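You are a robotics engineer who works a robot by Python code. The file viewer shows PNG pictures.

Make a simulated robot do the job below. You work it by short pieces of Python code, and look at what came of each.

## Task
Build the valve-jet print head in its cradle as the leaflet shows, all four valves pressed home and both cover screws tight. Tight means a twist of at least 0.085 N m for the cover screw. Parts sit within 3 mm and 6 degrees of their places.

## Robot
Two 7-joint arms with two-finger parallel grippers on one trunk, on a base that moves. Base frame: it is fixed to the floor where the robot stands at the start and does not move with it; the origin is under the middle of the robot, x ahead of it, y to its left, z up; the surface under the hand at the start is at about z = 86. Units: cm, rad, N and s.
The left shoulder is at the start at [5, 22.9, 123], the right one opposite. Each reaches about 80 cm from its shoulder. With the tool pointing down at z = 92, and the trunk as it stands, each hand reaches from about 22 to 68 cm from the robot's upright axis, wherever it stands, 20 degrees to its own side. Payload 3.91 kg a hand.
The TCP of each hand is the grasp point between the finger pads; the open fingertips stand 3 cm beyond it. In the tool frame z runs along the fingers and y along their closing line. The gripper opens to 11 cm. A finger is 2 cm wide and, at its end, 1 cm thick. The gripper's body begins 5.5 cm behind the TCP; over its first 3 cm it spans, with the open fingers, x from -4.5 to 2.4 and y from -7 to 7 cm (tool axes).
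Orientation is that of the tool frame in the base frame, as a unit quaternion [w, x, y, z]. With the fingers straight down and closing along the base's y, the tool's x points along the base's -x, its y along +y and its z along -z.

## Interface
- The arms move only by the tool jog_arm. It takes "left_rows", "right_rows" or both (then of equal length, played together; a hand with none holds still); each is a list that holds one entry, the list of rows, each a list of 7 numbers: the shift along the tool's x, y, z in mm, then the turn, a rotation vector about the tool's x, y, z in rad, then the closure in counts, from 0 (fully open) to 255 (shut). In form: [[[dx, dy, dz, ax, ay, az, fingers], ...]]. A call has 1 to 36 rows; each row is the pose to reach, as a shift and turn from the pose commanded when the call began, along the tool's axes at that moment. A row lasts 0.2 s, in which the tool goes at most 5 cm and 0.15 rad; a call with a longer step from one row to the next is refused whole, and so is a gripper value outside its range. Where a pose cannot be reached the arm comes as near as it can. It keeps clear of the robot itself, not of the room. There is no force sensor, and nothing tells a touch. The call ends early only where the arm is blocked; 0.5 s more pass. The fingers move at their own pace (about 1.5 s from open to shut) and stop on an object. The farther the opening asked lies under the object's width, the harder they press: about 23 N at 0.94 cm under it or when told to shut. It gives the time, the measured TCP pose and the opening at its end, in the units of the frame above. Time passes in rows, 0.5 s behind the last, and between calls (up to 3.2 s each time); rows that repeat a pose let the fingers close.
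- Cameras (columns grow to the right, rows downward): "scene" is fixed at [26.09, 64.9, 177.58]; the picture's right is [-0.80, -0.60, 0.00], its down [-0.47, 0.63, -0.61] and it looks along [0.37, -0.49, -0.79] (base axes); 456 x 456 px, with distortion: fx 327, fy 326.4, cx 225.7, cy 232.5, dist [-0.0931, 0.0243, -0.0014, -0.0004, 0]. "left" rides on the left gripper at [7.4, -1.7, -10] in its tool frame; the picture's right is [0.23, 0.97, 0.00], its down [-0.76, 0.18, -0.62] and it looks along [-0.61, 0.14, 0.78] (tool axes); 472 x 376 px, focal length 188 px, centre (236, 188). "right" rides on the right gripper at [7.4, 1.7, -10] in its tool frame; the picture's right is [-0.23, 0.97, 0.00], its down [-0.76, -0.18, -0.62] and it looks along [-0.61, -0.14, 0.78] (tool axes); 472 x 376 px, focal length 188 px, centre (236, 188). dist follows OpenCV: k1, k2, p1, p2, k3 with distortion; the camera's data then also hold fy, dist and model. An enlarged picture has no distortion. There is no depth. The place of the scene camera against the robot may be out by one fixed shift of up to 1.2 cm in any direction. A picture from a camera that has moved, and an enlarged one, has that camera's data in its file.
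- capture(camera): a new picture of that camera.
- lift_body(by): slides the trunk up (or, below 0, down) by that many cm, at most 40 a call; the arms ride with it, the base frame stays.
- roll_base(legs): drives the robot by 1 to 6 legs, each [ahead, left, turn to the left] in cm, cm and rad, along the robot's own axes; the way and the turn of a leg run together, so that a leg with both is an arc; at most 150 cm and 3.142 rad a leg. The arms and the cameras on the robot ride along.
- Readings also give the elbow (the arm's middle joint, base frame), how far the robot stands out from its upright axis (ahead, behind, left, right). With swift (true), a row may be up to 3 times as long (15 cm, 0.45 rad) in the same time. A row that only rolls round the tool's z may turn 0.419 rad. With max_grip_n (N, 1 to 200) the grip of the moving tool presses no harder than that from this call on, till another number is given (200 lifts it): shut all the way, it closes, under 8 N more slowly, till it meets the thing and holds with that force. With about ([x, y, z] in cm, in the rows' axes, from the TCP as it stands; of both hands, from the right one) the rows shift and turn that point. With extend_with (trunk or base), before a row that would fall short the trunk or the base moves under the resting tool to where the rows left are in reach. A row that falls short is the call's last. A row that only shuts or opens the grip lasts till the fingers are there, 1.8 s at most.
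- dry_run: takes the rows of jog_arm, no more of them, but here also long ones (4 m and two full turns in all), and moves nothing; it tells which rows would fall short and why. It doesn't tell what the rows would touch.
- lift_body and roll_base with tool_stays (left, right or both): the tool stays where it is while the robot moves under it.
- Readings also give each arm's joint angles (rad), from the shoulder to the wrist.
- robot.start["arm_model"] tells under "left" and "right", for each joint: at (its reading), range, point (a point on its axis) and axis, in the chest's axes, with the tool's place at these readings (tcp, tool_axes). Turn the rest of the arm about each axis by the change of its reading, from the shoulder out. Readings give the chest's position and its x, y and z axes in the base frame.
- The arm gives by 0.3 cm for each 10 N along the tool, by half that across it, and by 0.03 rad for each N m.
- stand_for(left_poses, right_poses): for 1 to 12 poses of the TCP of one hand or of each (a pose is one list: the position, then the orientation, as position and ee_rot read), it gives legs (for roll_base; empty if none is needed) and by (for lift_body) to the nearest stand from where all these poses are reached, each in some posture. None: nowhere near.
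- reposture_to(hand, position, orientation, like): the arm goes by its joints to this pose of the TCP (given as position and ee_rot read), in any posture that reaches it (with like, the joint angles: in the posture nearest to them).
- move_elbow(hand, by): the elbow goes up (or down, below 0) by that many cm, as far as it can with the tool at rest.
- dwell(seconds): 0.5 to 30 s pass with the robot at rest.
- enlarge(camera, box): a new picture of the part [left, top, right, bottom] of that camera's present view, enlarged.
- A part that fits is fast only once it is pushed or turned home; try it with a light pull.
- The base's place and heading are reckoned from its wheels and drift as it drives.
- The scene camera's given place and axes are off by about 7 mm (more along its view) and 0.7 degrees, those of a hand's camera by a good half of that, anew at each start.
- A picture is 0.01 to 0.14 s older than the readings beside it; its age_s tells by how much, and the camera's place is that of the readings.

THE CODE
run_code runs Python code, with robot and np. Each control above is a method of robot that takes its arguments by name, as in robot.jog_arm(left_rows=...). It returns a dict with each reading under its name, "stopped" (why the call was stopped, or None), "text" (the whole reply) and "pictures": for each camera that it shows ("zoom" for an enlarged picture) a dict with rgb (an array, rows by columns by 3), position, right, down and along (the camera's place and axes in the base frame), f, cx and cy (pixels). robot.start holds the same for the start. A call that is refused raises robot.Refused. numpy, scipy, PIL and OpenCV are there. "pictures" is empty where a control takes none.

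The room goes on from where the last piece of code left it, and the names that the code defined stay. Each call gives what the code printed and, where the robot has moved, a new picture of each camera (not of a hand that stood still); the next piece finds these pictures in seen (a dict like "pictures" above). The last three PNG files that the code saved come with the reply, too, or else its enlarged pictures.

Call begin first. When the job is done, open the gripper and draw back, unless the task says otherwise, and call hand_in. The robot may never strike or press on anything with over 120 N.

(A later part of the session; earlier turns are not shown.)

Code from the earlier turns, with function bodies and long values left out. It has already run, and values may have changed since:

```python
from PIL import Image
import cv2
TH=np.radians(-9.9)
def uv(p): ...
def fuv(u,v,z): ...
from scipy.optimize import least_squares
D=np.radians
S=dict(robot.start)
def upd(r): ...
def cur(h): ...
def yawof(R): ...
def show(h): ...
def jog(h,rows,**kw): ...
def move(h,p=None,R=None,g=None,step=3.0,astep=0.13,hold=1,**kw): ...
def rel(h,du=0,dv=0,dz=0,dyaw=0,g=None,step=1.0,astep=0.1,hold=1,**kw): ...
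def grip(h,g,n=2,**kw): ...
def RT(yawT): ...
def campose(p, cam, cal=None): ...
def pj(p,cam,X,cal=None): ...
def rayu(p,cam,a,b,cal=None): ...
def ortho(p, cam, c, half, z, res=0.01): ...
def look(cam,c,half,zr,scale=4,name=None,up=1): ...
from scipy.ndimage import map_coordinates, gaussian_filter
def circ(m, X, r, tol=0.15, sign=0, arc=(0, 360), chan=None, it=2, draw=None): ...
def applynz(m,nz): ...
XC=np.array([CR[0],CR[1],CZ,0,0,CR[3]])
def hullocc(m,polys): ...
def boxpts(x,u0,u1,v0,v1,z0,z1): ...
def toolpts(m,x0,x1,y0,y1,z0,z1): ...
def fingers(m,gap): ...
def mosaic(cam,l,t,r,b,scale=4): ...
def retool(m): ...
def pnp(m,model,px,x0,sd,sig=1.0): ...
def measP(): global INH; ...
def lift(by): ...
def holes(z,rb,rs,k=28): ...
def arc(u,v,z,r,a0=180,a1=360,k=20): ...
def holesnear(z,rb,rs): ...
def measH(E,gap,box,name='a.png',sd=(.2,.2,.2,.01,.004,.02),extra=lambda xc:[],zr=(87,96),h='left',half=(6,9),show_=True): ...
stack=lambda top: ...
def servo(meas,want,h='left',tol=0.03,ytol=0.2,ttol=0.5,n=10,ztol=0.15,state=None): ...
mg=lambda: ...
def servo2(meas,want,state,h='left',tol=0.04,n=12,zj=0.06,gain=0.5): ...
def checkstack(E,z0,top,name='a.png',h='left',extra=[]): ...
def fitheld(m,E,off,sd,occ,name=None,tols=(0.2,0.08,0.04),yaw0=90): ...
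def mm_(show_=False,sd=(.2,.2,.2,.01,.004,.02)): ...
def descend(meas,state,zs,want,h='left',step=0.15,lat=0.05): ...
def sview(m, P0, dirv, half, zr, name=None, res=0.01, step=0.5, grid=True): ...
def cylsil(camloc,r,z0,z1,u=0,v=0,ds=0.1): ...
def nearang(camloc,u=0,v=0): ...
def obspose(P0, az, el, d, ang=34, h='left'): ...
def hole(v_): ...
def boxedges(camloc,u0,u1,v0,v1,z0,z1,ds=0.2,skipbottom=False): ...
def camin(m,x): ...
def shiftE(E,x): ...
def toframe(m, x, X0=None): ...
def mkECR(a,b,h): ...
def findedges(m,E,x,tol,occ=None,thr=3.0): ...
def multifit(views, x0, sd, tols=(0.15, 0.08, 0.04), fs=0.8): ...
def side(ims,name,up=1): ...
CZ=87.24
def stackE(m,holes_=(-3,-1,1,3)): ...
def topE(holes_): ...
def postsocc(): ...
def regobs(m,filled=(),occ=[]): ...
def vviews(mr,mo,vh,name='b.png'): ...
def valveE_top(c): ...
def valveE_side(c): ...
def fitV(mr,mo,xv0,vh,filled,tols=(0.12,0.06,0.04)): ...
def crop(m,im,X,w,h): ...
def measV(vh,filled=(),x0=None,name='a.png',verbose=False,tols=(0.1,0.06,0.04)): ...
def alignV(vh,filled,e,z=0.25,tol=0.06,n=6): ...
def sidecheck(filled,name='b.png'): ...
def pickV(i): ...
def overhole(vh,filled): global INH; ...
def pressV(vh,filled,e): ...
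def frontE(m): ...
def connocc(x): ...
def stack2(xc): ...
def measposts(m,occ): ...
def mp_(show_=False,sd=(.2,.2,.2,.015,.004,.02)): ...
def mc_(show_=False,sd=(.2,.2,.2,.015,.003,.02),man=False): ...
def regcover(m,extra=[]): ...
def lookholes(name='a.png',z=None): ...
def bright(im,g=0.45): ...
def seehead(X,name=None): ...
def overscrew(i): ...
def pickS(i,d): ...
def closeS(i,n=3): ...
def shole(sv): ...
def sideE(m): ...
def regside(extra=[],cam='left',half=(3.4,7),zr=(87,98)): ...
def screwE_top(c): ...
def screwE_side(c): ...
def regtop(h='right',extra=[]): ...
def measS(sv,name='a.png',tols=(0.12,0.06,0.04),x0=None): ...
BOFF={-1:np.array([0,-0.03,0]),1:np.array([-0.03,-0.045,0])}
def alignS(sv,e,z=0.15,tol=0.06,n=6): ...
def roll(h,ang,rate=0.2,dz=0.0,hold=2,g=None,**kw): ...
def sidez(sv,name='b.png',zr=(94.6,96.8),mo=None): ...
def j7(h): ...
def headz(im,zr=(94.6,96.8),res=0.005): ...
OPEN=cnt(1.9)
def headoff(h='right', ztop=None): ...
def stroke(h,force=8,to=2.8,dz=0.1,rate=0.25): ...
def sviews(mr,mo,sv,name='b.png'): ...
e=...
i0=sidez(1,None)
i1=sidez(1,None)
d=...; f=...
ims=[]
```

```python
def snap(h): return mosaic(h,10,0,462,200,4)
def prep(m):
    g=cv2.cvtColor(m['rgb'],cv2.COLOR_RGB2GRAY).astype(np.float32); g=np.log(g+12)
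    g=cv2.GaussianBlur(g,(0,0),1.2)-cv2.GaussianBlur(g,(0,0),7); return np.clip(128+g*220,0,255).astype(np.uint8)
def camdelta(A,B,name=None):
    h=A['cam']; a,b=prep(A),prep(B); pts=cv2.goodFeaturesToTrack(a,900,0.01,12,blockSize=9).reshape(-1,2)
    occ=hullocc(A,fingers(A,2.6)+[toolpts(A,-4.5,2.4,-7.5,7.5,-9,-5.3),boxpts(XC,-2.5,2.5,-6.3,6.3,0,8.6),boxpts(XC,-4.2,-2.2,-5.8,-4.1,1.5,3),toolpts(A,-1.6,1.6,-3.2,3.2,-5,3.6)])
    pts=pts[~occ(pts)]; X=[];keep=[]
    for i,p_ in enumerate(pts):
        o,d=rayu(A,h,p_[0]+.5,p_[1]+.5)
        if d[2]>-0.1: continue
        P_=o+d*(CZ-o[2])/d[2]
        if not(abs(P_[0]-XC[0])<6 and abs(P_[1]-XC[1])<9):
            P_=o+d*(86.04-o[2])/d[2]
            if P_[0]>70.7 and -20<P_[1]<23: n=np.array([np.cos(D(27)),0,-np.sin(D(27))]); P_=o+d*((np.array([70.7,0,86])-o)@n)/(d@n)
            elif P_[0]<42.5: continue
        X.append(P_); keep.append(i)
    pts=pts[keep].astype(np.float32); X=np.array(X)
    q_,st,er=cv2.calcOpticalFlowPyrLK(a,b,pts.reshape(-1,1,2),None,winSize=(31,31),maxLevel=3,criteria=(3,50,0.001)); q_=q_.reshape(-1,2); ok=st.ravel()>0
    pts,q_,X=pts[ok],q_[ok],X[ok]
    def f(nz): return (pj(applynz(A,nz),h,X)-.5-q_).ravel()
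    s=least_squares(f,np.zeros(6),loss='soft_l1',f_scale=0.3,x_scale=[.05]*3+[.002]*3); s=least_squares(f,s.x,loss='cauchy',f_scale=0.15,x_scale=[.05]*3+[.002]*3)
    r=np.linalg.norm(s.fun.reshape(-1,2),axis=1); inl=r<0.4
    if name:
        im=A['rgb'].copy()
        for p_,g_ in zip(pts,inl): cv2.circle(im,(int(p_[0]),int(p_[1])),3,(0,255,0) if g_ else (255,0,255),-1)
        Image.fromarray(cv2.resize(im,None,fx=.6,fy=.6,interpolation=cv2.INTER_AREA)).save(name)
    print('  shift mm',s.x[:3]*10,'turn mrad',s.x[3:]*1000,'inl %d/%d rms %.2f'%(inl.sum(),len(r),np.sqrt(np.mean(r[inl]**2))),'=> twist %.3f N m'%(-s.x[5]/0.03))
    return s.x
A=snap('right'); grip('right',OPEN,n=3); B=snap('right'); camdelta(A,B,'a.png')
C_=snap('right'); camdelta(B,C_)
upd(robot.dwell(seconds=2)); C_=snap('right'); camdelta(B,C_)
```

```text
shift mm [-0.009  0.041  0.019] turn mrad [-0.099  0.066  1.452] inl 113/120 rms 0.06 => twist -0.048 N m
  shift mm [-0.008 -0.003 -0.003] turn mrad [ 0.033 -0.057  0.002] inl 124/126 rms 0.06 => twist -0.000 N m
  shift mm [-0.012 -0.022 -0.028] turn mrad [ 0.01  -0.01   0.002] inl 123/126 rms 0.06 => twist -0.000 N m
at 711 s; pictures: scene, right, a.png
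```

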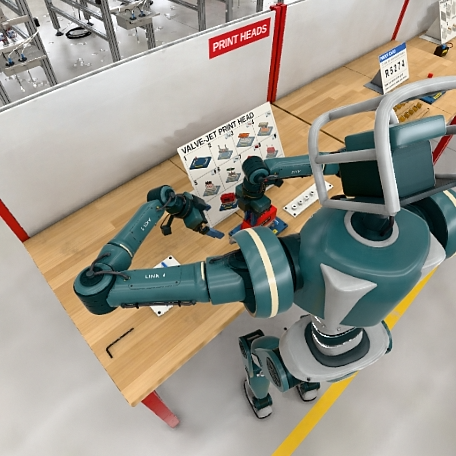

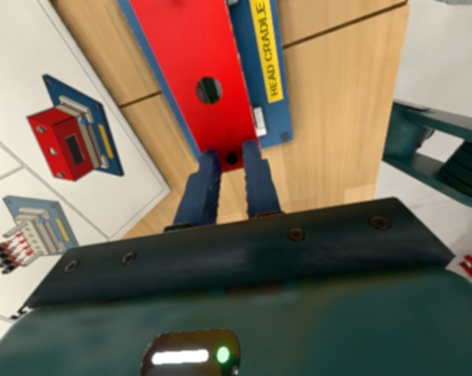

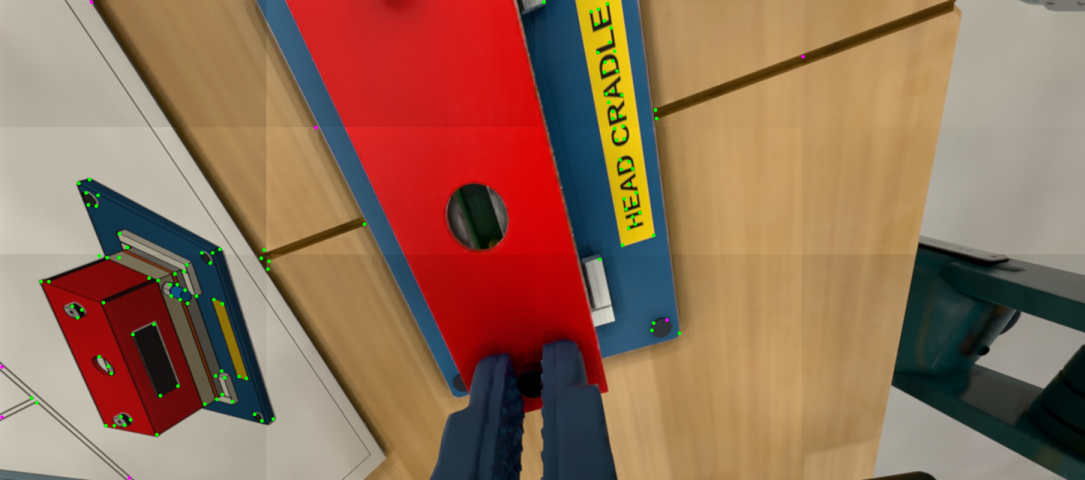

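```python
rel('right',0,0,0.17,hold=2)
d,f,m=headoff('right',95.70); print(d,f,m['tcp'])
if np.linalg.norm(d[:2])>0.08:
    rel('right',d[0]*.8,d[1]*.8,0,hold=2); d,f,m=headoff('right',95.70); print(d,f)
g0=stroke('right',dz=0.08); im0=sidez(1,None); print('gap',g0,'head',headz(im0)); show('right')
def twist(h='right',extra=0.06):
    roll(h,extra,rate=0.012,hold=1)
    A=snap(h); grip(h,OPEN,n=3); B=snap(h); return -camdelta(A,B)[5]/0.03
twist()
grip('right',OPEN,n=1); roll('right',0.5-j7('right'),rate=0.35,hold=1)
grip('right',255,n=6,max_grip_n=8); roll('right',2.7-j7('right'),rate=0.12)
im1=sidez(1,None); print('head',headz(im1)); show('right')
twist()
im2=sidez(1,None); print('head',headz(im2)); side([im0[:,100:500],im1[:,100:500],im2[:,100:500]],'b.png')
```

```text
[ 0.021 -0.018 -0.03 ] (array([58.327, 16.055, 95.67 ]), np.float64(0.4727373120753774), np.float64(1.0)) [58.306 16.084 98.214]
gap 0.88 head 95.74249999999999
right t 723.2 uvz [58.361 15.982 98.21 ] yawT 85.52 zdir [ 0.003 -0.003 -1.   ] gap 0.88 q [ 1.326 -0.012 -1.438  1.595 -1.819  1.707  2.775] chest z 120.71
  shift mm [0.078 0.176 1.11 ] turn mrad [-0.081 -0.11   0.144] inl 115/127 rms 0.10 => twist -0.005 N m
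head 95.74249999999999
right t 734.1 uvz [58.301 15.921 98.22 ] yawT 91.46 zdir [ 0.001 -0.008 -1.   ] gap 0.84 q [ 1.361 -0.017 -1.459  1.59  -1.785  1.695  2.683] chest z 120.29
  shift mm [ 0.091  0.065 -1.005] turn mrad [ 2.456  2.809 -0.014] inl 111/118 rms 0.11 => twist 0.000 N m
head 95.7325
at 736 s; pictures: scene, b.png
```

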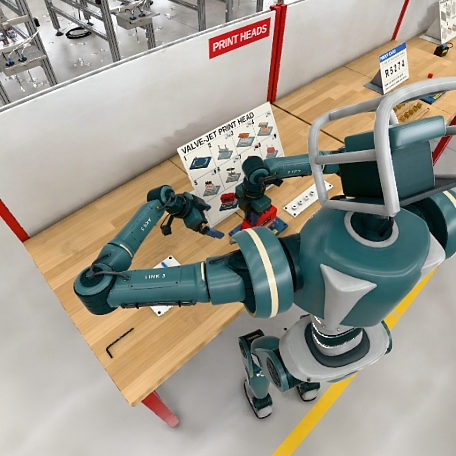

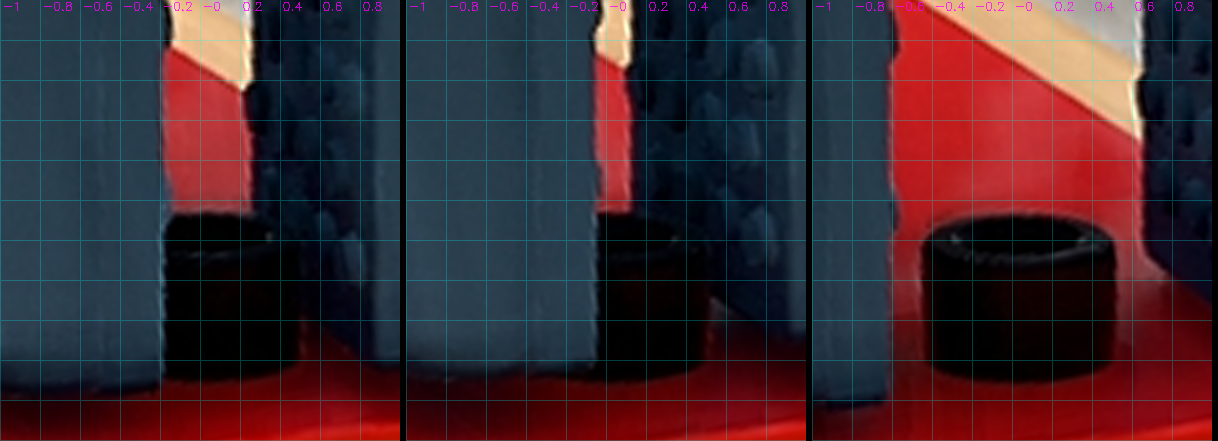

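```python
def hexfit(m,X):
    cam=m['cam']; f=circ(m,np.r_[X[:2],X[2]-0.03],0.48,0.25,sign=1); c=f[0][:2]
    img=gaussian_filter(m['rgb'].astype(float).sum(-1),0.7)
    an=np.radians(np.arange(0,360,2.0)); rr=np.arange(0.235,0.30,0.005)
    Pn=np.stack([c[0]+np.outer(np.cos(an),rr),c[1]+np.outer(np.sin(an),rr),np.full((len(an),len(rr)),X[2]-0.06)],-1)
    px=pj(m,cam,Pn.reshape(-1,3))-.5; val=map_coordinates(img,[px[:,1],px[:,0]],order=1).reshape(len(an),-1)
    val=np.minimum(val,np.percentile(val,90)).mean(1); k=np.sum((val-val.mean())*np.exp(6j*an))/len(an)
    return np.degrees(np.angle(k))/6%60,abs(k),f
def socket(sv,ztop=95.6,h='right',n=4):
    H=shole(sv)
    if uv(cur(h)[0])[2]<99.5: rel(h,0,0,99.8-uv(cur(h)[0])[2],step=0.8)
    if abs(j7(h)+0.5)>0.4: roll(h,-0.5-j7(h),rate=0.35,hold=1)
    move(h,fuv(H[0]-1.9,H[1]-7.3,99.8),RT(-90),hold=2)
    ms=[look(h,H,0.6,(95.3,95.7),6) for k in range(n)]; m=dict(ms[0]); m['rgb']=np.mean([a['rgb'] for a in ms],0)
    X=np.r_[H[:2],ztop]; a,s,f=hexfit(m,X); print('hex corner at %.1f deg, strength %.1f'%(a,s),'cam off',campose(m,h)[0][:2]-f[0][:2],'r %.3f'%f[1])
    mb=dict(m); mb['rgb']=np.clip(m['rgb']*4,0,255).astype(np.uint8); im,_,_=ortho(mb,h,f[0],0.55,ztop-0.06,0.003); im=im.copy()
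    for k in range(6):
        t=D(a+60*k); cv2.circle(im,(int(183-np.sin(t)*0.36/0.003),int(183-np.cos(t)*0.36/0.003)),3,(0,255,0),-1)
    return a,im
a0,i0=socket(1); a1,i1=socket(-1,95.7); side([i0,i1],'a.png')
```

```text
hex corner at 45.8 deg, strength 1.1 cam off [-0.012 -0.587] r 0.483
hex corner at 45.3 deg, strength 0.5 cam off [ 0.049 -0.534] r 0.481
at 743 s; pictures: scene, right, a.png
```

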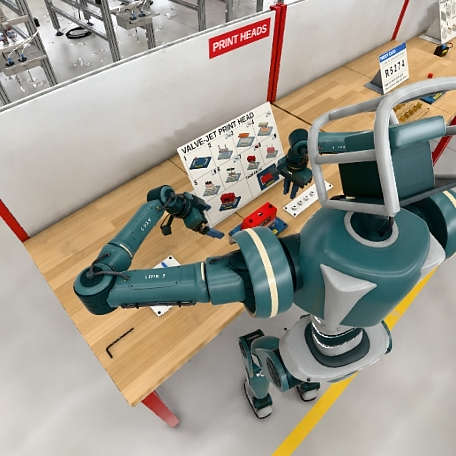

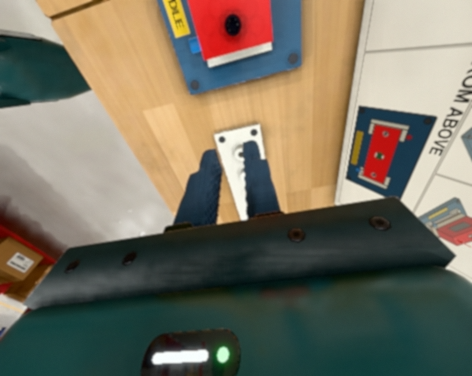

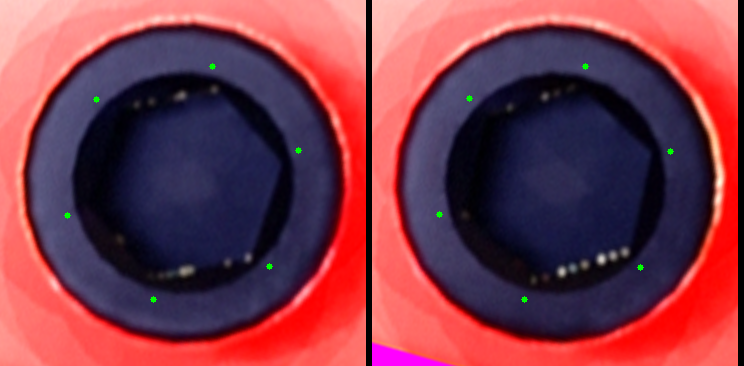

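```python
from scipy.ndimage import grey_opening
def hexfit(m,X):
    cam=m['cam']; f=circ(m,np.r_[X[:2],X[2]-0.03],0.48,0.25,sign=1); c=f[0]
    mb=dict(m); mb['rgb']=np.clip(m['rgb']*4,0,255).astype(np.uint8); im,UU,VV=ortho(mb,cam,c,0.4,X[2]-0.06,0.004)
    g=im[...,2].astype(float)-0.6*im[...,0]; g=gaussian_filter(grey_opening(g,size=(9,9)),1.5)
    du,dv=UU-c[0],VV-c[1]; r=np.hypot(du,dv); msk=(r>0.17)&(r<0.305); y=g[msk]; du,dv=du[msk],dv[msk]; th=np.arctan2(dv,du)
    def res(p):
        a=p[0]+np.pi/6+np.arange(6)*np.pi/3; d=((du-p[2])[:,None]*np.cos(a)+(dv-p[3])[:,None]*np.sin(a)).max(1)
        t=1/(1+np.exp((d-p[1])/0.008)); B=np.c_[np.ones_like(t),np.cos(th),np.sin(th),np.cos(2*th),np.sin(2*th)]; A=np.c_[B,B*t[:,None]]
        return A@np.linalg.lstsq(A,y,rcond=None)[0]-y
    best=min((np.sum(res([a,0.25,0,0])**2),a) for a in np.radians(np.arange(0,60,4)))
    s=least_squares(lambda p:np.r_[res(p),(p[1]-0.25)*2000,p[2:]*2000],[best[1],0.25,0,0],x_scale=[.05,.01,.01,.01])
    return np.degrees(s.x[0])%60,s.x[1:],f
def socket(sv,ztop=95.6,h='right',n=4):
    H=shole(sv)
    if uv(cur(h)[0])[2]<99.5: rel(h,0,0,99.8-uv(cur(h)[0])[2],step=0.8)
    if abs(j7(h)+0.5)>0.4: roll(h,-0.5-j7(h),rate=0.35,hold=1)
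    move(h,fuv(H[0]-1.9,H[1]-6.75,99.8),RT(-90),hold=2)
    ms=[look(h,H,0.6,(95.3,95.7),6) for k in range(n)]; m=dict(ms[0]); m['rgb']=np.mean([a['rgb'] for a in ms],0)
    X=np.r_[H[:2],ztop]; a,s,f=hexfit(m,X); print('screw',sv,'hex corner at %.1f deg'%a,s,'cam off',campose(m,h)[0][:2]-f[0][:2])
    mb=dict(m); mb['rgb']=np.clip(m['rgb']*4,0,255).astype(np.uint8); im,_,_=ortho(mb,h,f[0],0.55,ztop-0.06,0.003); im=im.copy()
    for k in range(6):
        t=D(a+60*k); cv2.circle(im,(int(183-np.sin(t)*0.35/0.003),int(183-np.cos(t)*0.35/0.003)),3,(0,255,0),-1)
    return a,im
a1,i1=socket(-1,95.7); a0,i0=socket(1); a2,i2=socket(1); side([i1,i0,i2],'a.png')
```

```text
screw -1 hex corner at 48.1 deg [ 0.24  -0.002 -0.027] cam off [-0.064 -0.061]
screw 1 hex corner at 40.8 deg [ 0.247 -0.004 -0.006] cam off [-0.216  0.428]
screw 1 hex corner at 41.7 deg [ 0.24  -0.002 -0.022] cam off [0.069 0.066]
at 746 s; pictures: scene, right, a.png
```

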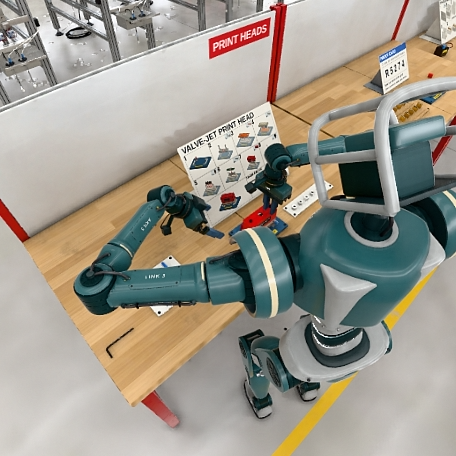

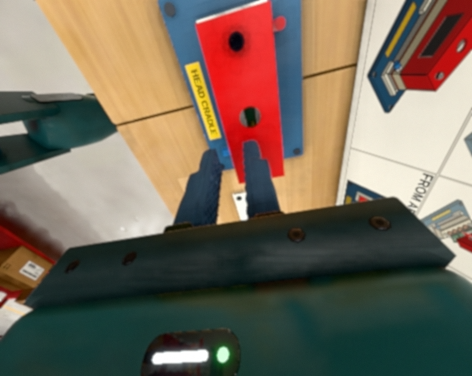

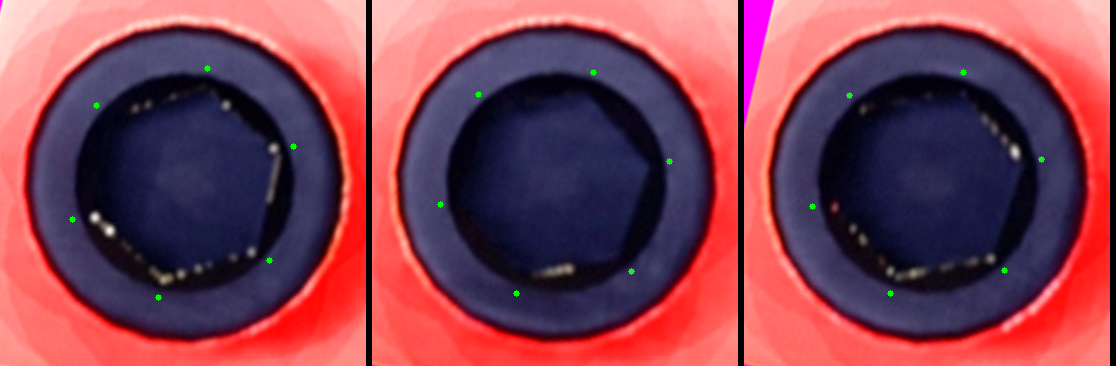

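```python
show('right'); show('left')
print(OPEN, shole(1), shole(-1))
```

```text
right t 745.8 uvz [56.469  9.317 99.76 ] yawT -90.17 zdir [-0.005  0.007 -1.   ] gap 1.88 q [ 1.489  0.211 -1.534  1.763 -1.641  1.6   -0.464] chest z 120.29
left t 745.8 uvz [65.083 27.722 99.97 ] yawT -111.94 zdir [-0.249 -0.619 -0.745] gap 11.01 q [ 1.096  1.36  -1.255  2.049 -1.115  1.028  2.117] chest z 120.29
211 [58.349 16.026 95.   ] [58.323  6.626 95.   ]
at 746 s; pictures: none, as the robot has not moved
```

```python
H=shole(-1)
move('right',fuv(H[0],H[1],99.6),RT(-90),hold=2); show('right')
move('right',fuv(H[0],H[1],98.3),RT(-90),step=0.6,hold=2); show('right')
d,f,m=headoff('right',95.70); print(d,f)
Image.fromarray(m['rgb']).save('a.png')
```

```text
right t 746.7 uvz [58.364  6.603 99.71 ] yawT -90.33 zdir [ 0.004  0.002 -1.   ] gap 1.88 q [ 1.492  0.253 -1.536  1.707 -1.646  1.595 -0.562] chest z 120.29
right t 748.0 uvz [58.352  6.672 98.22 ] yawT -89.75 zdir [-0.004 -0.007 -1.   ] gap 1.88 q [ 1.471  0.244 -1.557  1.698 -1.669  1.58  -0.571] chest z 120.29
[-0.011 -0.136 -0.03 ] (array([58.271,  6.614, 95.67 ]), np.float64(0.47468491192101264), np.float64(1.0))
at 748 s; pictures: scene, right, a.png
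```

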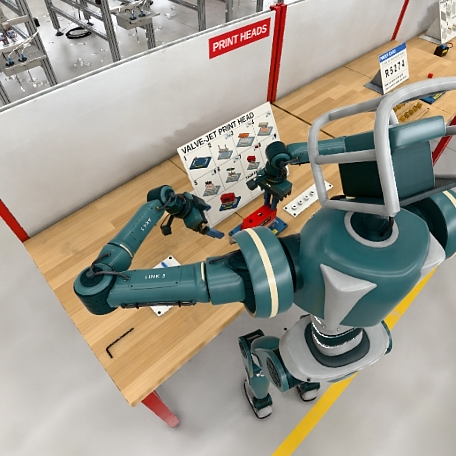

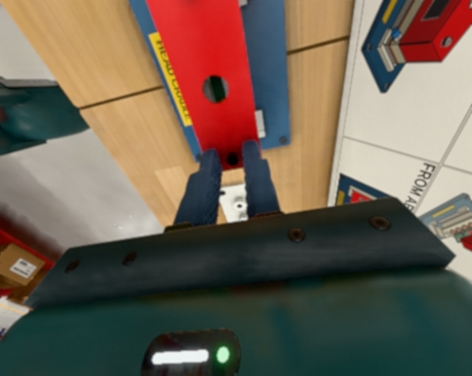

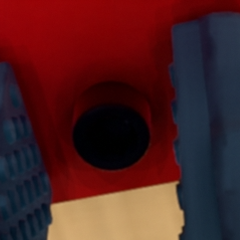

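```python
print(m['tcp'], uv(cur('right')[0]))
```

```text
[58.292  6.769 98.237] [58.352  6.672 98.22 ]
at 748 s; pictures: none, as the robot has not moved
```

```python
def centre(ztop,tol=0.06,n=3):
    for k in range(n):
        ds=[headoff('right',ztop)[0] for _ in range(2)]; ds=[a for a in ds if a is not None]; d=np.mean(ds,0); print('  off',d[:2],'tcp',uv(cur('right')[0]))
        if np.hypot(*d[:2])<tol: break
        rel('right',d[0],d[1],0,hold=2)
    return d
centre(95.70); show('right')
```

```text
off [-0.011 -0.134] tcp [58.352  6.672 98.22 ]
  off [-0.04   0.026] tcp [58.239  6.622 98.28 ]
right t 748.7 uvz [58.239  6.622 98.28 ] yawT -89.75 zdir [-0.004 -0.007 -1.   ] gap 1.88 q [ 1.471  0.25  -1.557  1.698 -1.669  1.58  -0.574] chest z 120.29
at 749 s; pictures: scene, 2320_zoom.png, 2323_zoom.png, 2325_zoom.png
```

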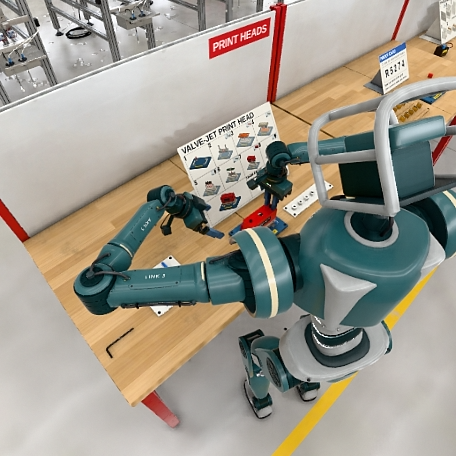

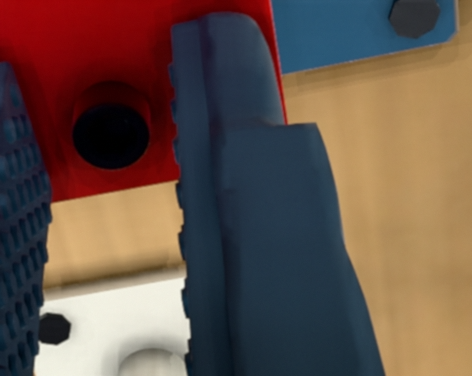

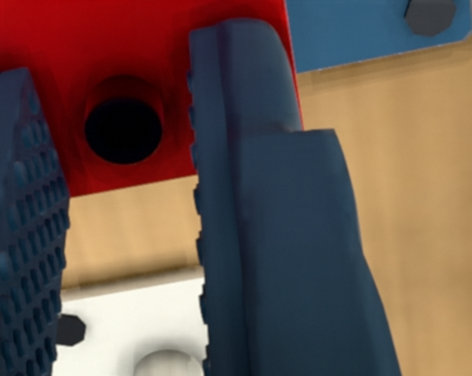

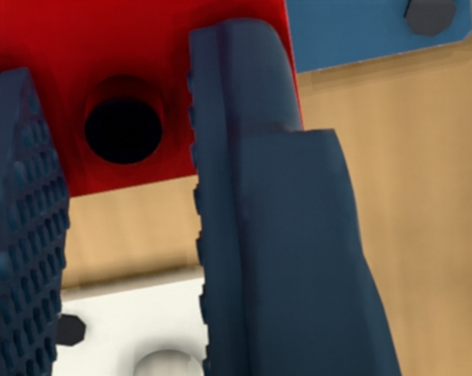

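```python
g0=stroke('right',8,dz=0.08); print('gap',g0); show('right')
grip('right',OPEN,n=3); show('right')
roll('right',D(yawof(cur('right')[1])-np.degrees(TH)-85+360)%(2*np.pi)*0+0.0001,hold=1)
```

```text
gap 0.9
right t 758.9 uvz [58.115  6.519 98.1  ] yawT 76.65 zdir [-0.007 -0.007 -1.   ] gap 0.9 q [ 1.342  0.237 -1.41   1.693 -1.778  1.709  2.782] chest z 120.29
right t 759.9 uvz [58.115  6.519 98.1  ] yawT 76.65 zdir [-0.007 -0.007 -1.   ] gap 1.86 q [ 1.342  0.237 -1.412  1.693 -1.778  1.707  2.782] chest z 120.29
at 760 s; pictures: scene, right
```

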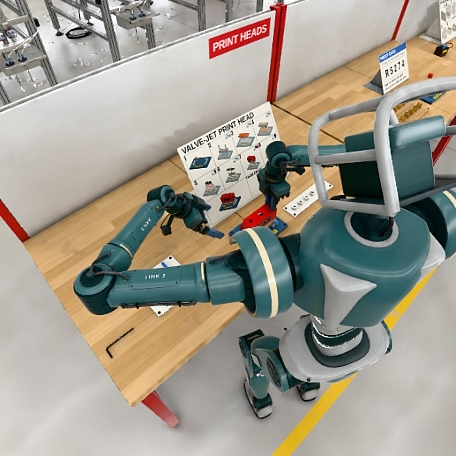

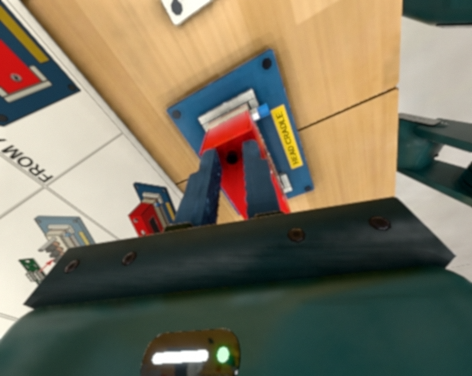

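```python
im=sidez(-1,'b.png'); print('headz',headz(im))
d,f,m=headoff('right',95.62); print(d,f); Image.fromarray(m['rgb']).save('a.png')
```

```text
headz 95.7225
[ 0.006  0.001 -0.03 ] (array([58.177,  6.549, 95.59 ]), np.float64(0.4671188814378774), np.float64(1.0))
at 760 s; pictures: b.png, a.png
```

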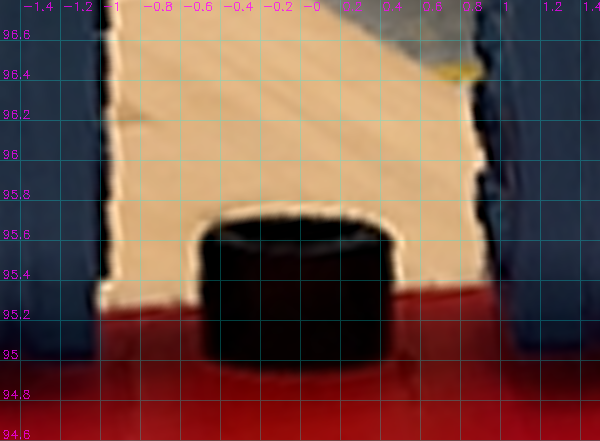

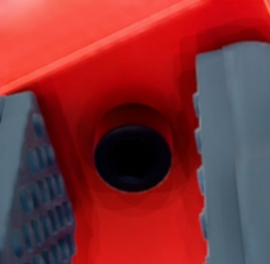

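```python
rel('right',0,0,0.15,hold=2); show('right')
g0=stroke('right',8,dz=0.0); print('gap',g0); show('right')
grip('right',OPEN,n=3)
im=sidez(-1,'b.png'); print('headz',headz(im))
a,im=socket(-1); Image.fromarray(im).save('a.png')
```

```text
right t 761.1 uvz [58.36   6.511 98.25 ] yawT 76.65 zdir [-0.007 -0.007 -1.   ] gap 1.86 q [ 1.344  0.237 -1.41   1.695 -1.777  1.709  2.782] chest z 120.29
gap 0.85
right t 772.7 uvz [58.37   6.624 98.39 ] yawT 77.06 zdir [-0.006 -0.011 -1.   ] gap 0.9 q [ 1.342  0.232 -1.408  1.695 -1.784  1.717  2.779] chest z 120.29
headz 95.7225
screw -1 hex corner at 35.7 deg [ 0.24  -0.002 -0.029] cam off [-0.067 -0.16 ]
at 778 s; pictures: scene, right, b.png, a.png
```

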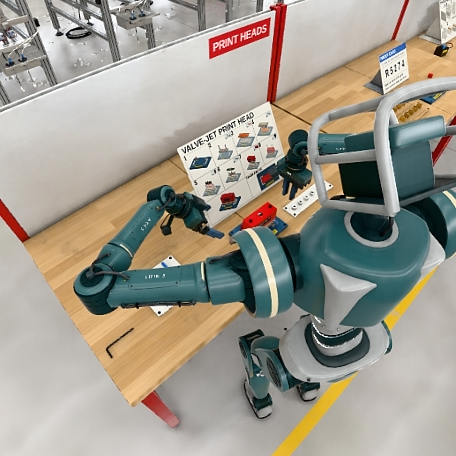

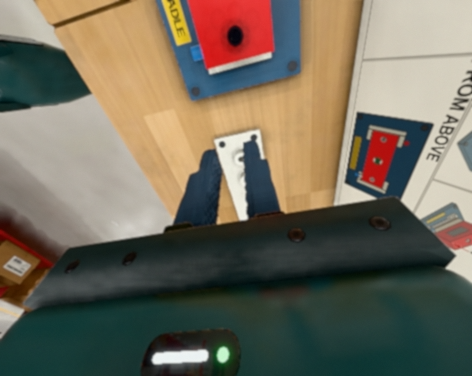

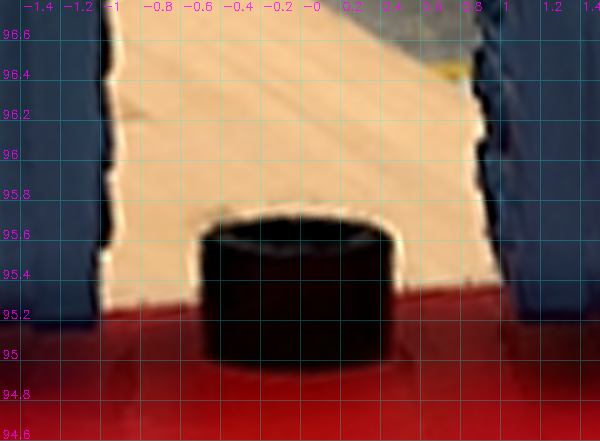

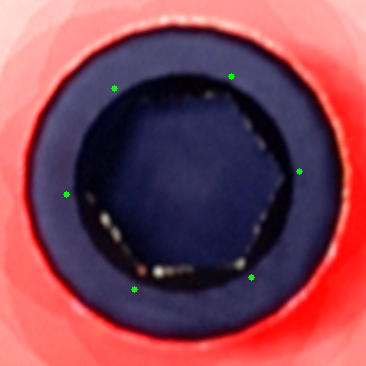

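```python
def tighten(sv,force,ang=1.4,rate=0.08,z=98.2,pre=-0.7):
    H=shole(sv)
    move('right',fuv(H[0],H[1],99.7),RT(-90),hold=2)
    move('right',fuv(H[0],H[1],z),RT(-90),step=0.6,hold=2)
    centre(95.6)
    dz=z-uv(cur('right')[0])[2]
    if abs(dz)>0.08: rel('right',0,0,dz,hold=2)
    if pre: roll('right',pre,rate=0.3,hold=1)
    grip('right',255,n=7,max_grip_n=force); g0=S['right_finger_gap']
    roll('right',ang,rate=rate,hold=1); g1=S['right_finger_gap']; print('  force',force,'gap',g0,g1,'z %.2f'%uv(cur('right')[0])[2])
    grip('right',OPEN,n=3)
    return socket(sv)
LOG={-1:[(8,35.7)],1:[(8,41.0)]}
a,im1=tighten(-1,12); LOG[-1].append((12,a))
a,im2=tighten(-1,16); LOG[-1].append((16,a))
Image.fromarray(np.hstack([im1,im2])).save('a.png'); print(LOG)
```

```text
off [-0.081  0.067] tcp [58.491  6.513 98.15 ]
  off [-0.008 -0.011] tcp [58.374  6.544 98.08 ]
  force 12 gap 0.88 0.87 z 98.24
screw -1 hex corner at 31.7 deg [ 0.233  0.001 -0.034] cam off [0.158 0.006]
  off [-0.118 -0.102] tcp [58.32   6.737 98.36 ]
  off [-0.051 -0.014] tcp [58.277  6.577 98.27 ]
  force 16 gap 0.86 0.91 z 98.32
screw -1 hex corner at 28.3 deg [ 0.24  -0.003 -0.028] cam off [-0.092 -0.003]
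{-1: [(8, 35.7), (12, np.float64(31.68801161590222)), (16, np.float64(28.30860613030202))], 1: [(8, 41.0)]}
at 808 s; pictures: scene, a.png
```

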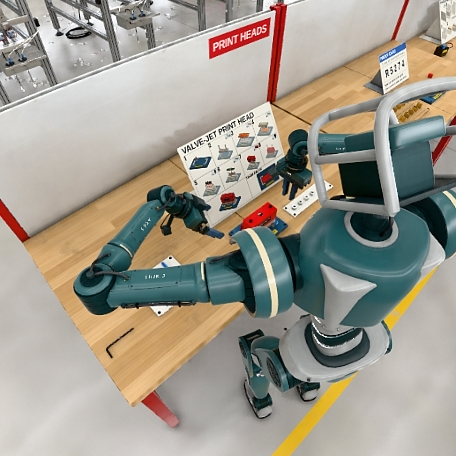

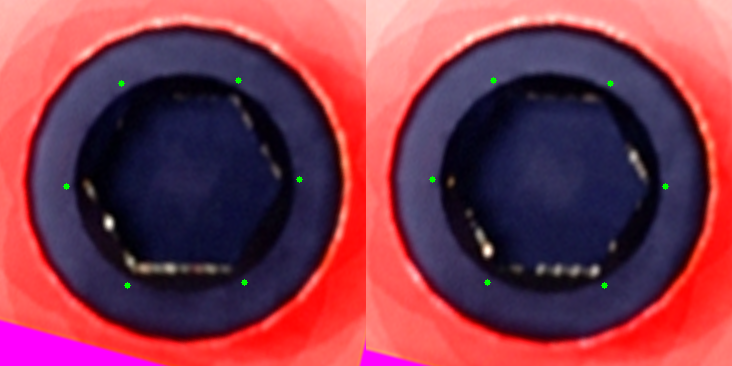

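```python
a,im1=tighten(-1,20); LOG[-1].append((20,a))
a,im2=tighten(-1,200); LOG[-1].append((23,a))
Image.fromarray(np.hstack([im1,im2])).save('a.png'); print(LOG)
```

```text
off [-0.139 -0.048] tcp [58.397  6.527 98.24 ]
  off [-0.009  0.113] tcp [58.265  6.586 98.22 ]
  off [0.013 0.015] tcp [58.265  6.586 98.13 ]
  force 20 gap 0.9 0.87 z 98.16
screw -1 hex corner at 6.8 deg [ 0.235  0.001 -0.031] cam off [0.038 0.033]
  off [-0.065 -0.096] tcp [58.236  6.753 98.18 ]
  off [0.004 0.158] tcp [58.231  6.377 98.09 ]
  off [ 0.079 -0.082] tcp [58.209  6.677 98.18 ]
  force 200 gap 0.81 0.81 z 98.24
screw -1 hex corner at 47.8 deg [ 0.236  0.    -0.027] cam off [0.089 0.242]
{-1: [(8, 35.7), (12, np.float64(31.68801161590222)), (16, np.float64(28.30860613030202)), (20, np.float64(6.778726117061453)), (23, np.float64(47.81717046624637))], 1: [(8, 41.0)]}
at 840 s; pictures: scene, a.png
```

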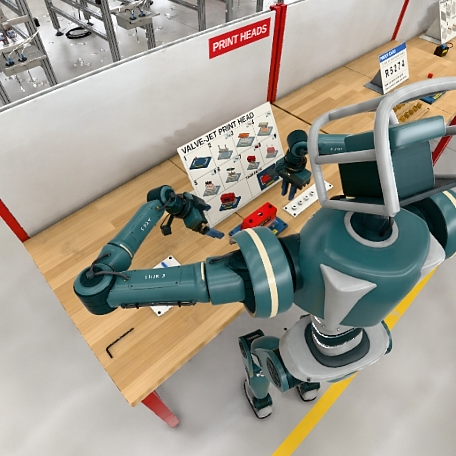

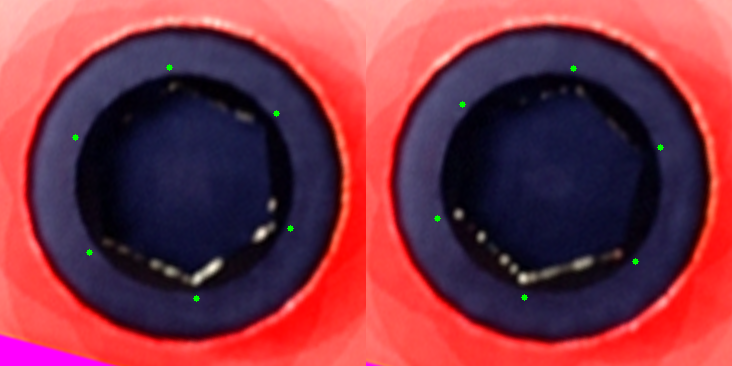

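```python
mo=regside(fingers({'R':cur('right')[1],'tcp':uv(cur('right')[0])},S['right_finger_gap'])[:2])
ims=[]
for sv in(-1,1):
    im=sidez(sv,None,mo=mo); print(sv,'headz',headz(im)); ims.append(im)
Image.fromarray(np.hstack(ims)).save('b.png')
Image.fromarray(mo['rgb']).save('a.png')
```

```text
-1 headz 95.7075
1 headz 95.7525
at 840 s; pictures: b.png, a.png
```

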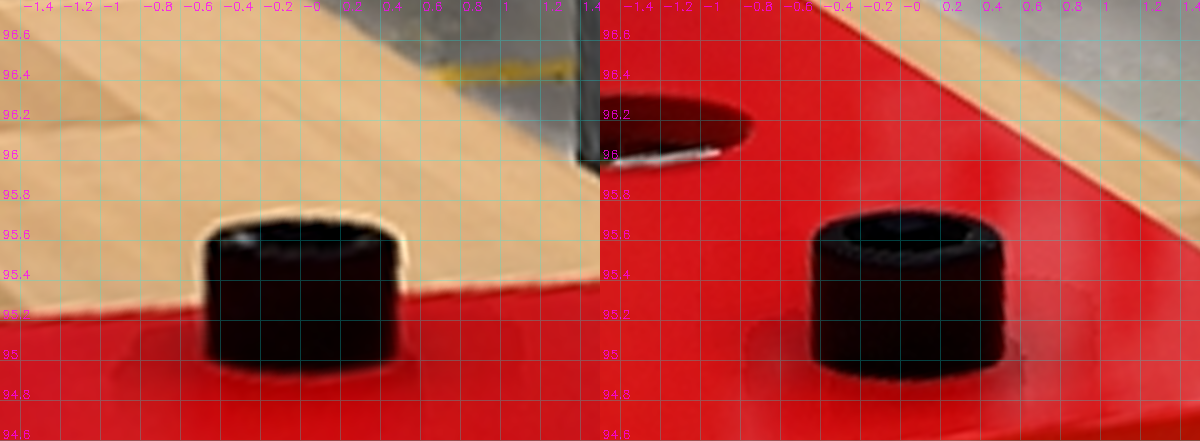

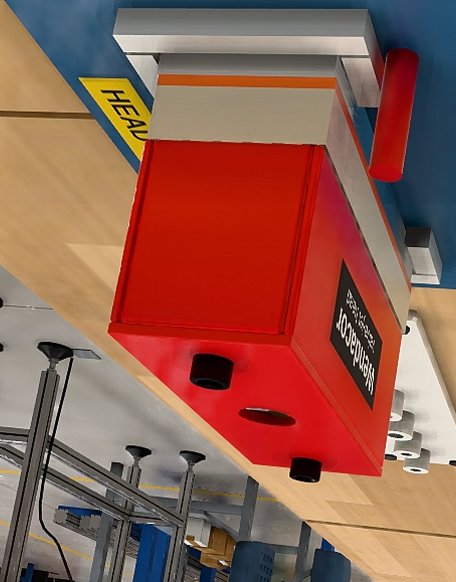

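```python
a,im1=tighten(-1,200,ang=D(30),rate=0.05,pre=-0.25); LOG[-1].append((23,a))
Image.fromarray(im1).save('a.png'); print(LOG)
```

```text
off [-0.    -0.112] tcp [58.356  6.591 98.21 ]
  off [0.007 0.09 ] tcp [58.31   6.563 98.2  ]
  off [-0.097  0.   ] tcp [58.461  6.63  98.2  ]
  force 200 gap 0.85 0.89 z 98.02
screw -1 hex corner at 44.6 deg [ 0.237 -0.    -0.024] cam off [0.018 0.257]
{-1: [(8, 35.7), (12, np.float64(31.68801161590222)), (16, np.float64(28.30860613030202)), (20, np.float64(6.778726117061453)), (23, np.float64(47.81717046624637)), (23, np.float64(44.5684203386561))], 1: [(8, 41.0)]}
at 854 s; pictures: scene, a.png
```

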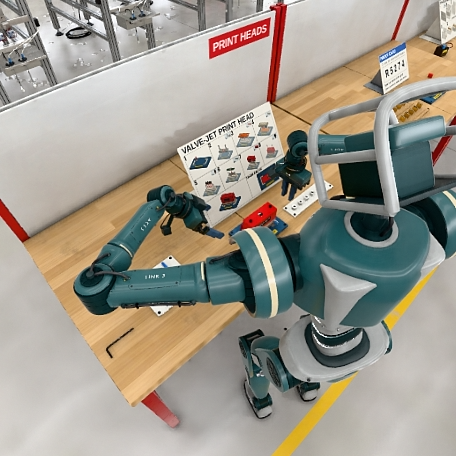

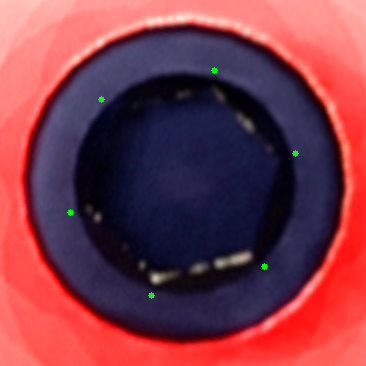

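```python
def goto(sv,z=98.25):
    H=shole(sv)
    move('right',fuv(H[0],H[1],99.7),RT(-90),hold=2)
    move('right',fuv(H[0],H[1],z),RT(-90),step=0.6,hold=2)
    centre(95.6,tol=0.08)
goto(-1,98.3)
grip('right',255,n=7,max_grip_n=200); show('right')
A=snap('right'); cum=0; AX=[]
for k in range(5):
    jog('right',[[0,0,1,0,0,0,255],[0,0,2,0,0,0,255]]); cum+=0.2
    B=snap('right'); x=camdelta(A,B); AX.append((cum,x[2])); print('cmd %.1f cm  moved %.3f cm  force %.1f N'%(cum,-x[2],(cum+x[2])/0.03),'tcp z %.2f'%uv(cur('right')[0])[2],'gap',S['right_finger_gap'])
    if -x[2]>0.17: break
jog('right',[[0,0,-10*(cum+x[2])*k/3,0,0,0,255] for k in(1,2,3)])
grip('right',OPEN,n=3); show('right')
```

```text
off [ 0.122 -0.063] tcp [58.258  6.747 98.29 ]
  off [-0.023  0.091] tcp [58.32   6.504 98.3  ]
  off [-0.034 -0.082] tcp [58.362  6.673 98.35 ]
right t 859.8 uvz [58.348  6.519 98.29 ] yawT -90.08 zdir [-0.007 -0.005 -1.   ] gap 0.81 q [ 1.435  0.25  -1.511  1.695 -1.696  1.62  -0.579] chest z 120.29
  shift mm [-0.041 -0.01  -0.005] turn mrad [ 0.239 -1.252  0.416] inl 82/88 rms 0.07 => twist -0.014 N m
cmd 0.2 cm  moved 0.001 cm  force 6.6 N tcp z 98.29 gap 0.81
  shift mm [-0.071 -0.009 -0.01 ] turn mrad [ 0.172 -2.581  0.652] inl 81/88 rms 0.07 => twist -0.022 N m
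cmd 0.4 cm  moved 0.001 cm  force 13.3 N tcp z 98.28 gap 0.81
  shift mm [-0.1   -0.002 -0.039] turn mrad [ 0.056 -3.89   0.672] inl 80/88 rms 0.08 => twist -0.022 N m
cmd 0.6 cm  moved 0.004 cm  force 19.9 N tcp z 98.28 gap 0.81
  shift mm [-0.1    0.043 -0.673] turn mrad [ 0.229 -4.66   1.098] inl 80/88 rms 0.09 => twist -0.037 N m
cmd 0.8 cm  moved 0.067 cm  force 24.4 N tcp z 98.18 gap 0.82
  shift mm [-0.051  0.066 -0.827] turn mrad [ 0.344 -5.251  0.77 ] inl 80/88 rms 0.09 => twist -0.026 N m
cmd 1.0 cm  moved 0.083 cm  force 30.6 N tcp z 98.17 gap 0.82
right t 864.6 uvz [58.447  6.475 98.19 ] yawT -89.92 zdir [-0.003 -0.003 -1.   ] gap 1.94 q [ 1.433  0.25  -1.513  1.696 -1.698  1.616 -0.579] chest z 120.39
at 865 s; pictures: scene, right, 2608_zoom.png, 2609_zoom.png, 2610_zoom.png
```

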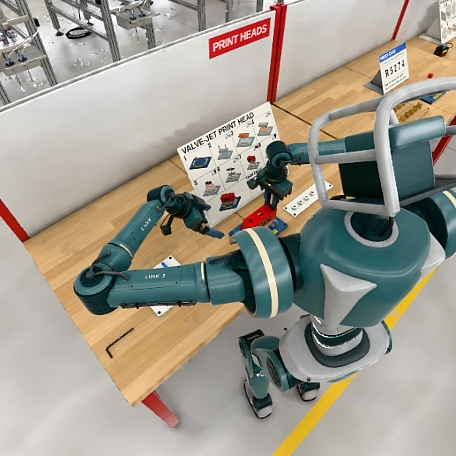

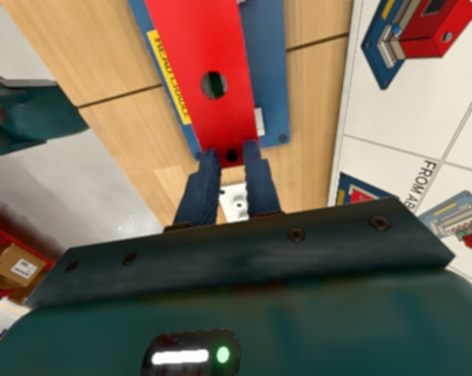

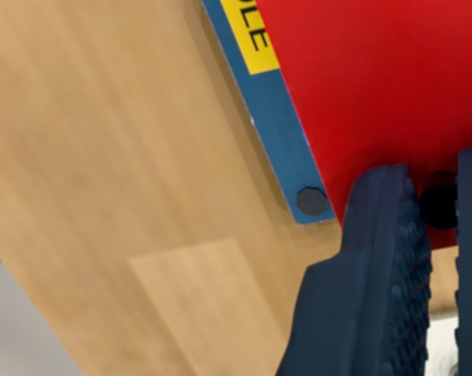

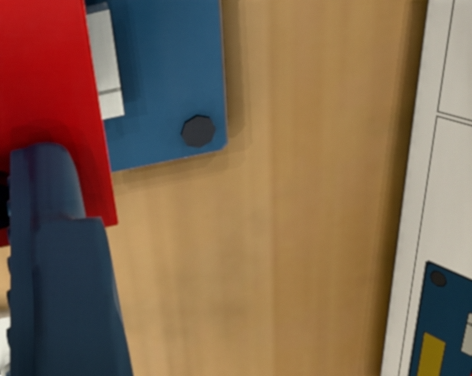

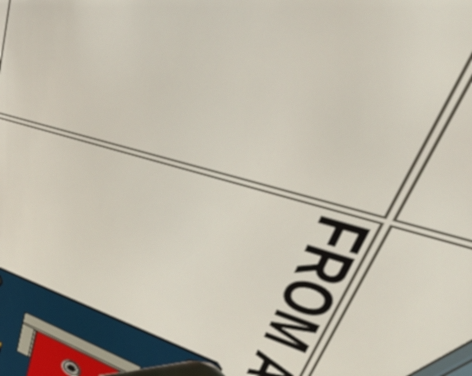

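```python
centre(95.6,tol=0.08)
res=[]
for k in range(2):
    grip('right',255,n=7,max_grip_n=200)
    roll('right',0.25,rate=0.04,hold=1)
    res.append(twist('right',0.06)); show('right')
print(res)
```

```text
off [-0.015  0.081] tcp [58.447  6.475 98.19 ]
  off [-0.013  0.073] tcp [58.445  6.485 98.19 ]
  shift mm [0.012 0.105 0.032] turn mrad [ 0.139 -0.436  0.088] inl 69/74 rms 0.10 => twist -0.003 N m
right t 871.3 uvz [58.288  6.63  98.18 ] yawT -107.84 zdir [-0.002 -0.004 -1.   ] gap 1.87 q [ 1.424  0.248 -1.501  1.698 -1.709  1.627 -0.265] chest z 120.39
  shift mm [ 0.76  -0.798 -0.017] turn mrad [-0.389 -0.644 -0.313] inl 62/78 rms 0.12 => twist 0.010 N m
right t 877.3 uvz [58.467  6.418 98.12 ] yawT -125.54 zdir [-0.    -0.007 -1.   ] gap 1.89 q [ 1.412  0.248 -1.491  1.698 -1.721  1.635  0.044] chest z 120.39
[np.float64(-0.0029202785385740735), np.float64(0.010449528258985367)]
at 877 s; pictures: scene, right, 2676_zoom.png, 2677_zoom.png, 2678_zoom.png
```

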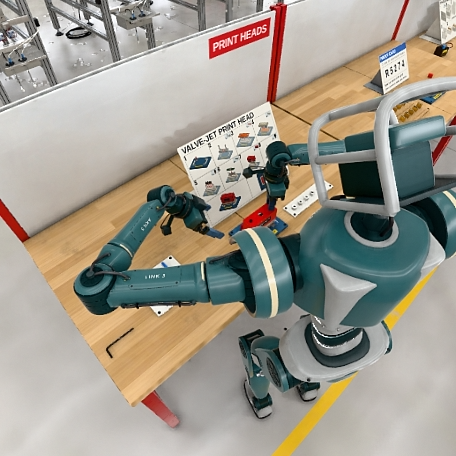

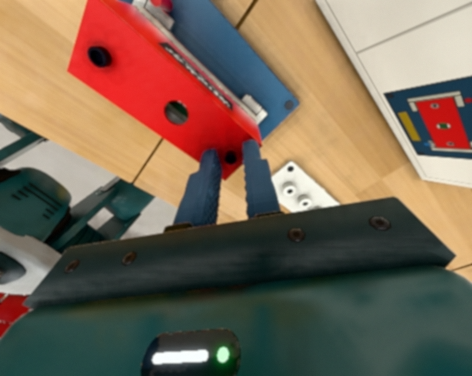

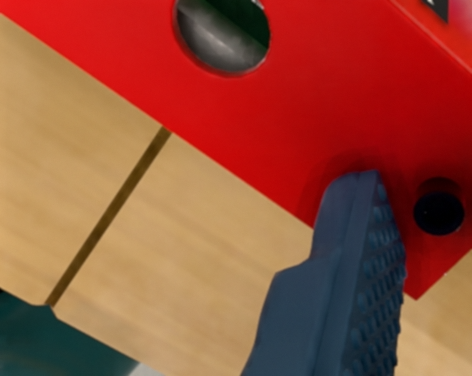

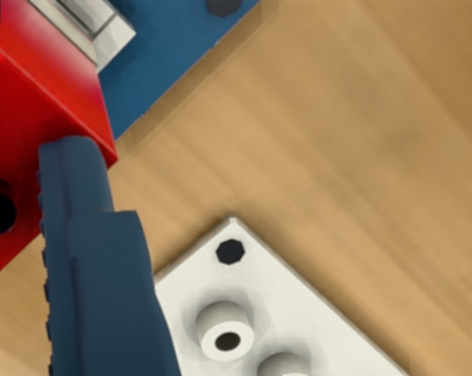

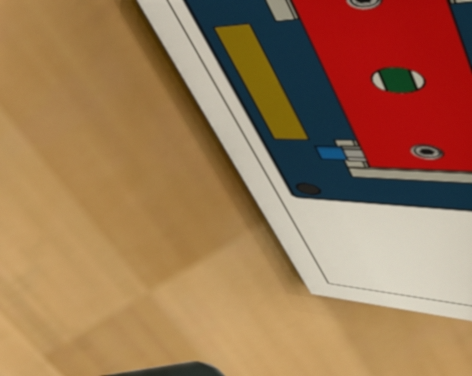

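```python
a0,_=socket(-1)
def slidetest(sv,n0=4,n1=8,st=0.06,push=0.3,z=98.38):
    goto(sv,z); roll('right',-0.35,rate=0.2,hold=1)
    grip('right',255,n=7,max_grip_n=200); show('right')
    A=snap('right'); out=[]
    for k in range(n0+n1+1):
        if k==n0: jog('right',[[0,0,push*5,0,0,0,255],[0,0,push*10,0,0,0,255]])
        else: jog('right',[[0,0,0,0,0,st/2,255],[0,0,0,0,0,st,255]])
        B=snap('right'); x=camdelta(A,B); out.append(x); A=B
    grip('right',OPEN,n=3); B=snap('right'); x=camdelta(A,B); out.append(x); show('right')
    return np.array(out)
ST=slidetest(-1)
a1,im=socket(-1); print(a0,a1); Image.fromarray(im).save('a.png')
```

```text
screw -1 hex corner at 40.2 deg [ 0.235  0.003 -0.027] cam off [0.186 0.034]
  off [0.051 0.018] tcp [58.22   6.496 98.42 ]
right t 885.9 uvz [58.321  6.555 98.41 ] yawT -70.03 zdir [-0.007 -0.    -1.   ] gap 0.78 q [ 1.443  0.251 -1.518  1.698 -1.686  1.611 -0.925] chest z 120.39
numpy/_core/fromnumeric.py:3860: RuntimeWarning: Mean of empty slice.
  return _methods._mean(a, axis=axis, dtype=dtype,
numpy/_core/_methods.py:144: RuntimeWarning: invalid value encountered in scalar divide
  ret = ret.dtype.type(ret / rcount)
  shift mm [-10.516   9.214  -9.571] turn mrad [-101.501  -94.085   -1.486] inl 0/105 rms nan => twist 0.050 N m
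  shift mm [-10.34    2.258 -10.351] turn mrad [-29.736 -87.881  -4.171] inl 1/99 rms 0.18 => twist 0.139 N m
  shift mm [-11.685   3.938  -9.769] turn mrad [-43.085 -95.352   1.989] inl 0/99 rms nan => twist -0.066 N m
  shift mm [-7.219 12.901 -3.584] turn mrad [-119.375  -56.851  -17.112] inl 4/72 rms 0.09 => twist 0.570 N m
  shift mm [ 0.02  -0.003 -0.04 ] turn mrad [-0.153 -1.311 -1.959] inl 63/70 rms 0.08 => twist 0.065 N m
  shift mm [-9.645  5.573 -6.407] turn mrad [-52.8   -73.055  -1.339] inl 0/68 rms nan => twist 0.045 N m
  shift mm [2.402 6.043 4.651] turn mrad [-31.369  34.725 -21.781] inl 0/73 rms nan => twist 0.726 N m
  shift mm [ 2.17   1.405 -5.632] turn mrad [-12.339  -0.847  -5.738] inl 0/82 rms nan => twist 0.191 N m
  shift mm [ 6.326  5.07  -1.723] turn mrad [-29.707  38.37  -29.19 ] inl 1/89 rms 0.07 => twist 0.973 N m
  shift mm [ -4.374  -6.109 -11.807] turn mrad [ 40.662 -61.666  24.837] inl 1/90 rms 0.14 => twist -0.828 N m
  shift mm [  0.404  -0.858 -10.235] turn mrad [  5.573 -34.878   1.369] inl 0/85 rms nan => twist -0.046 N m
  shift mm [-8.707 -8.616 -5.168] turn mrad [  6.181 -52.983  61.118] inl 1/62 rms 0.03 => twist -2.037 N m
  shift mm [ 0.935 -6.242 10.119] turn mrad [61.867 23.894 22.631] inl 0/59 rms nan => twist -0.754 N m
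  shift mm [ 0.48   0.468 -2.   ] turn mrad [ 6.921 -6.395 -5.612] inl 51/70 rms 0.13 => twist 0.187 N m
right t 895.6 uvz [58.327  6.525 98.16 ] yawT -110.92 zdir [ 0.  0. -1.] gap 1.87 q [ 1.417  0.251 -1.497  1.702 -1.716  1.625 -0.209] chest z 120.38
screw -1 hex corner at 38.1 deg [ 0.234  0.001 -0.032] cam off [0.09  0.015]
40.17977966191795 38.140744720149314
at 898 s; pictures: scene, right, a.png
```

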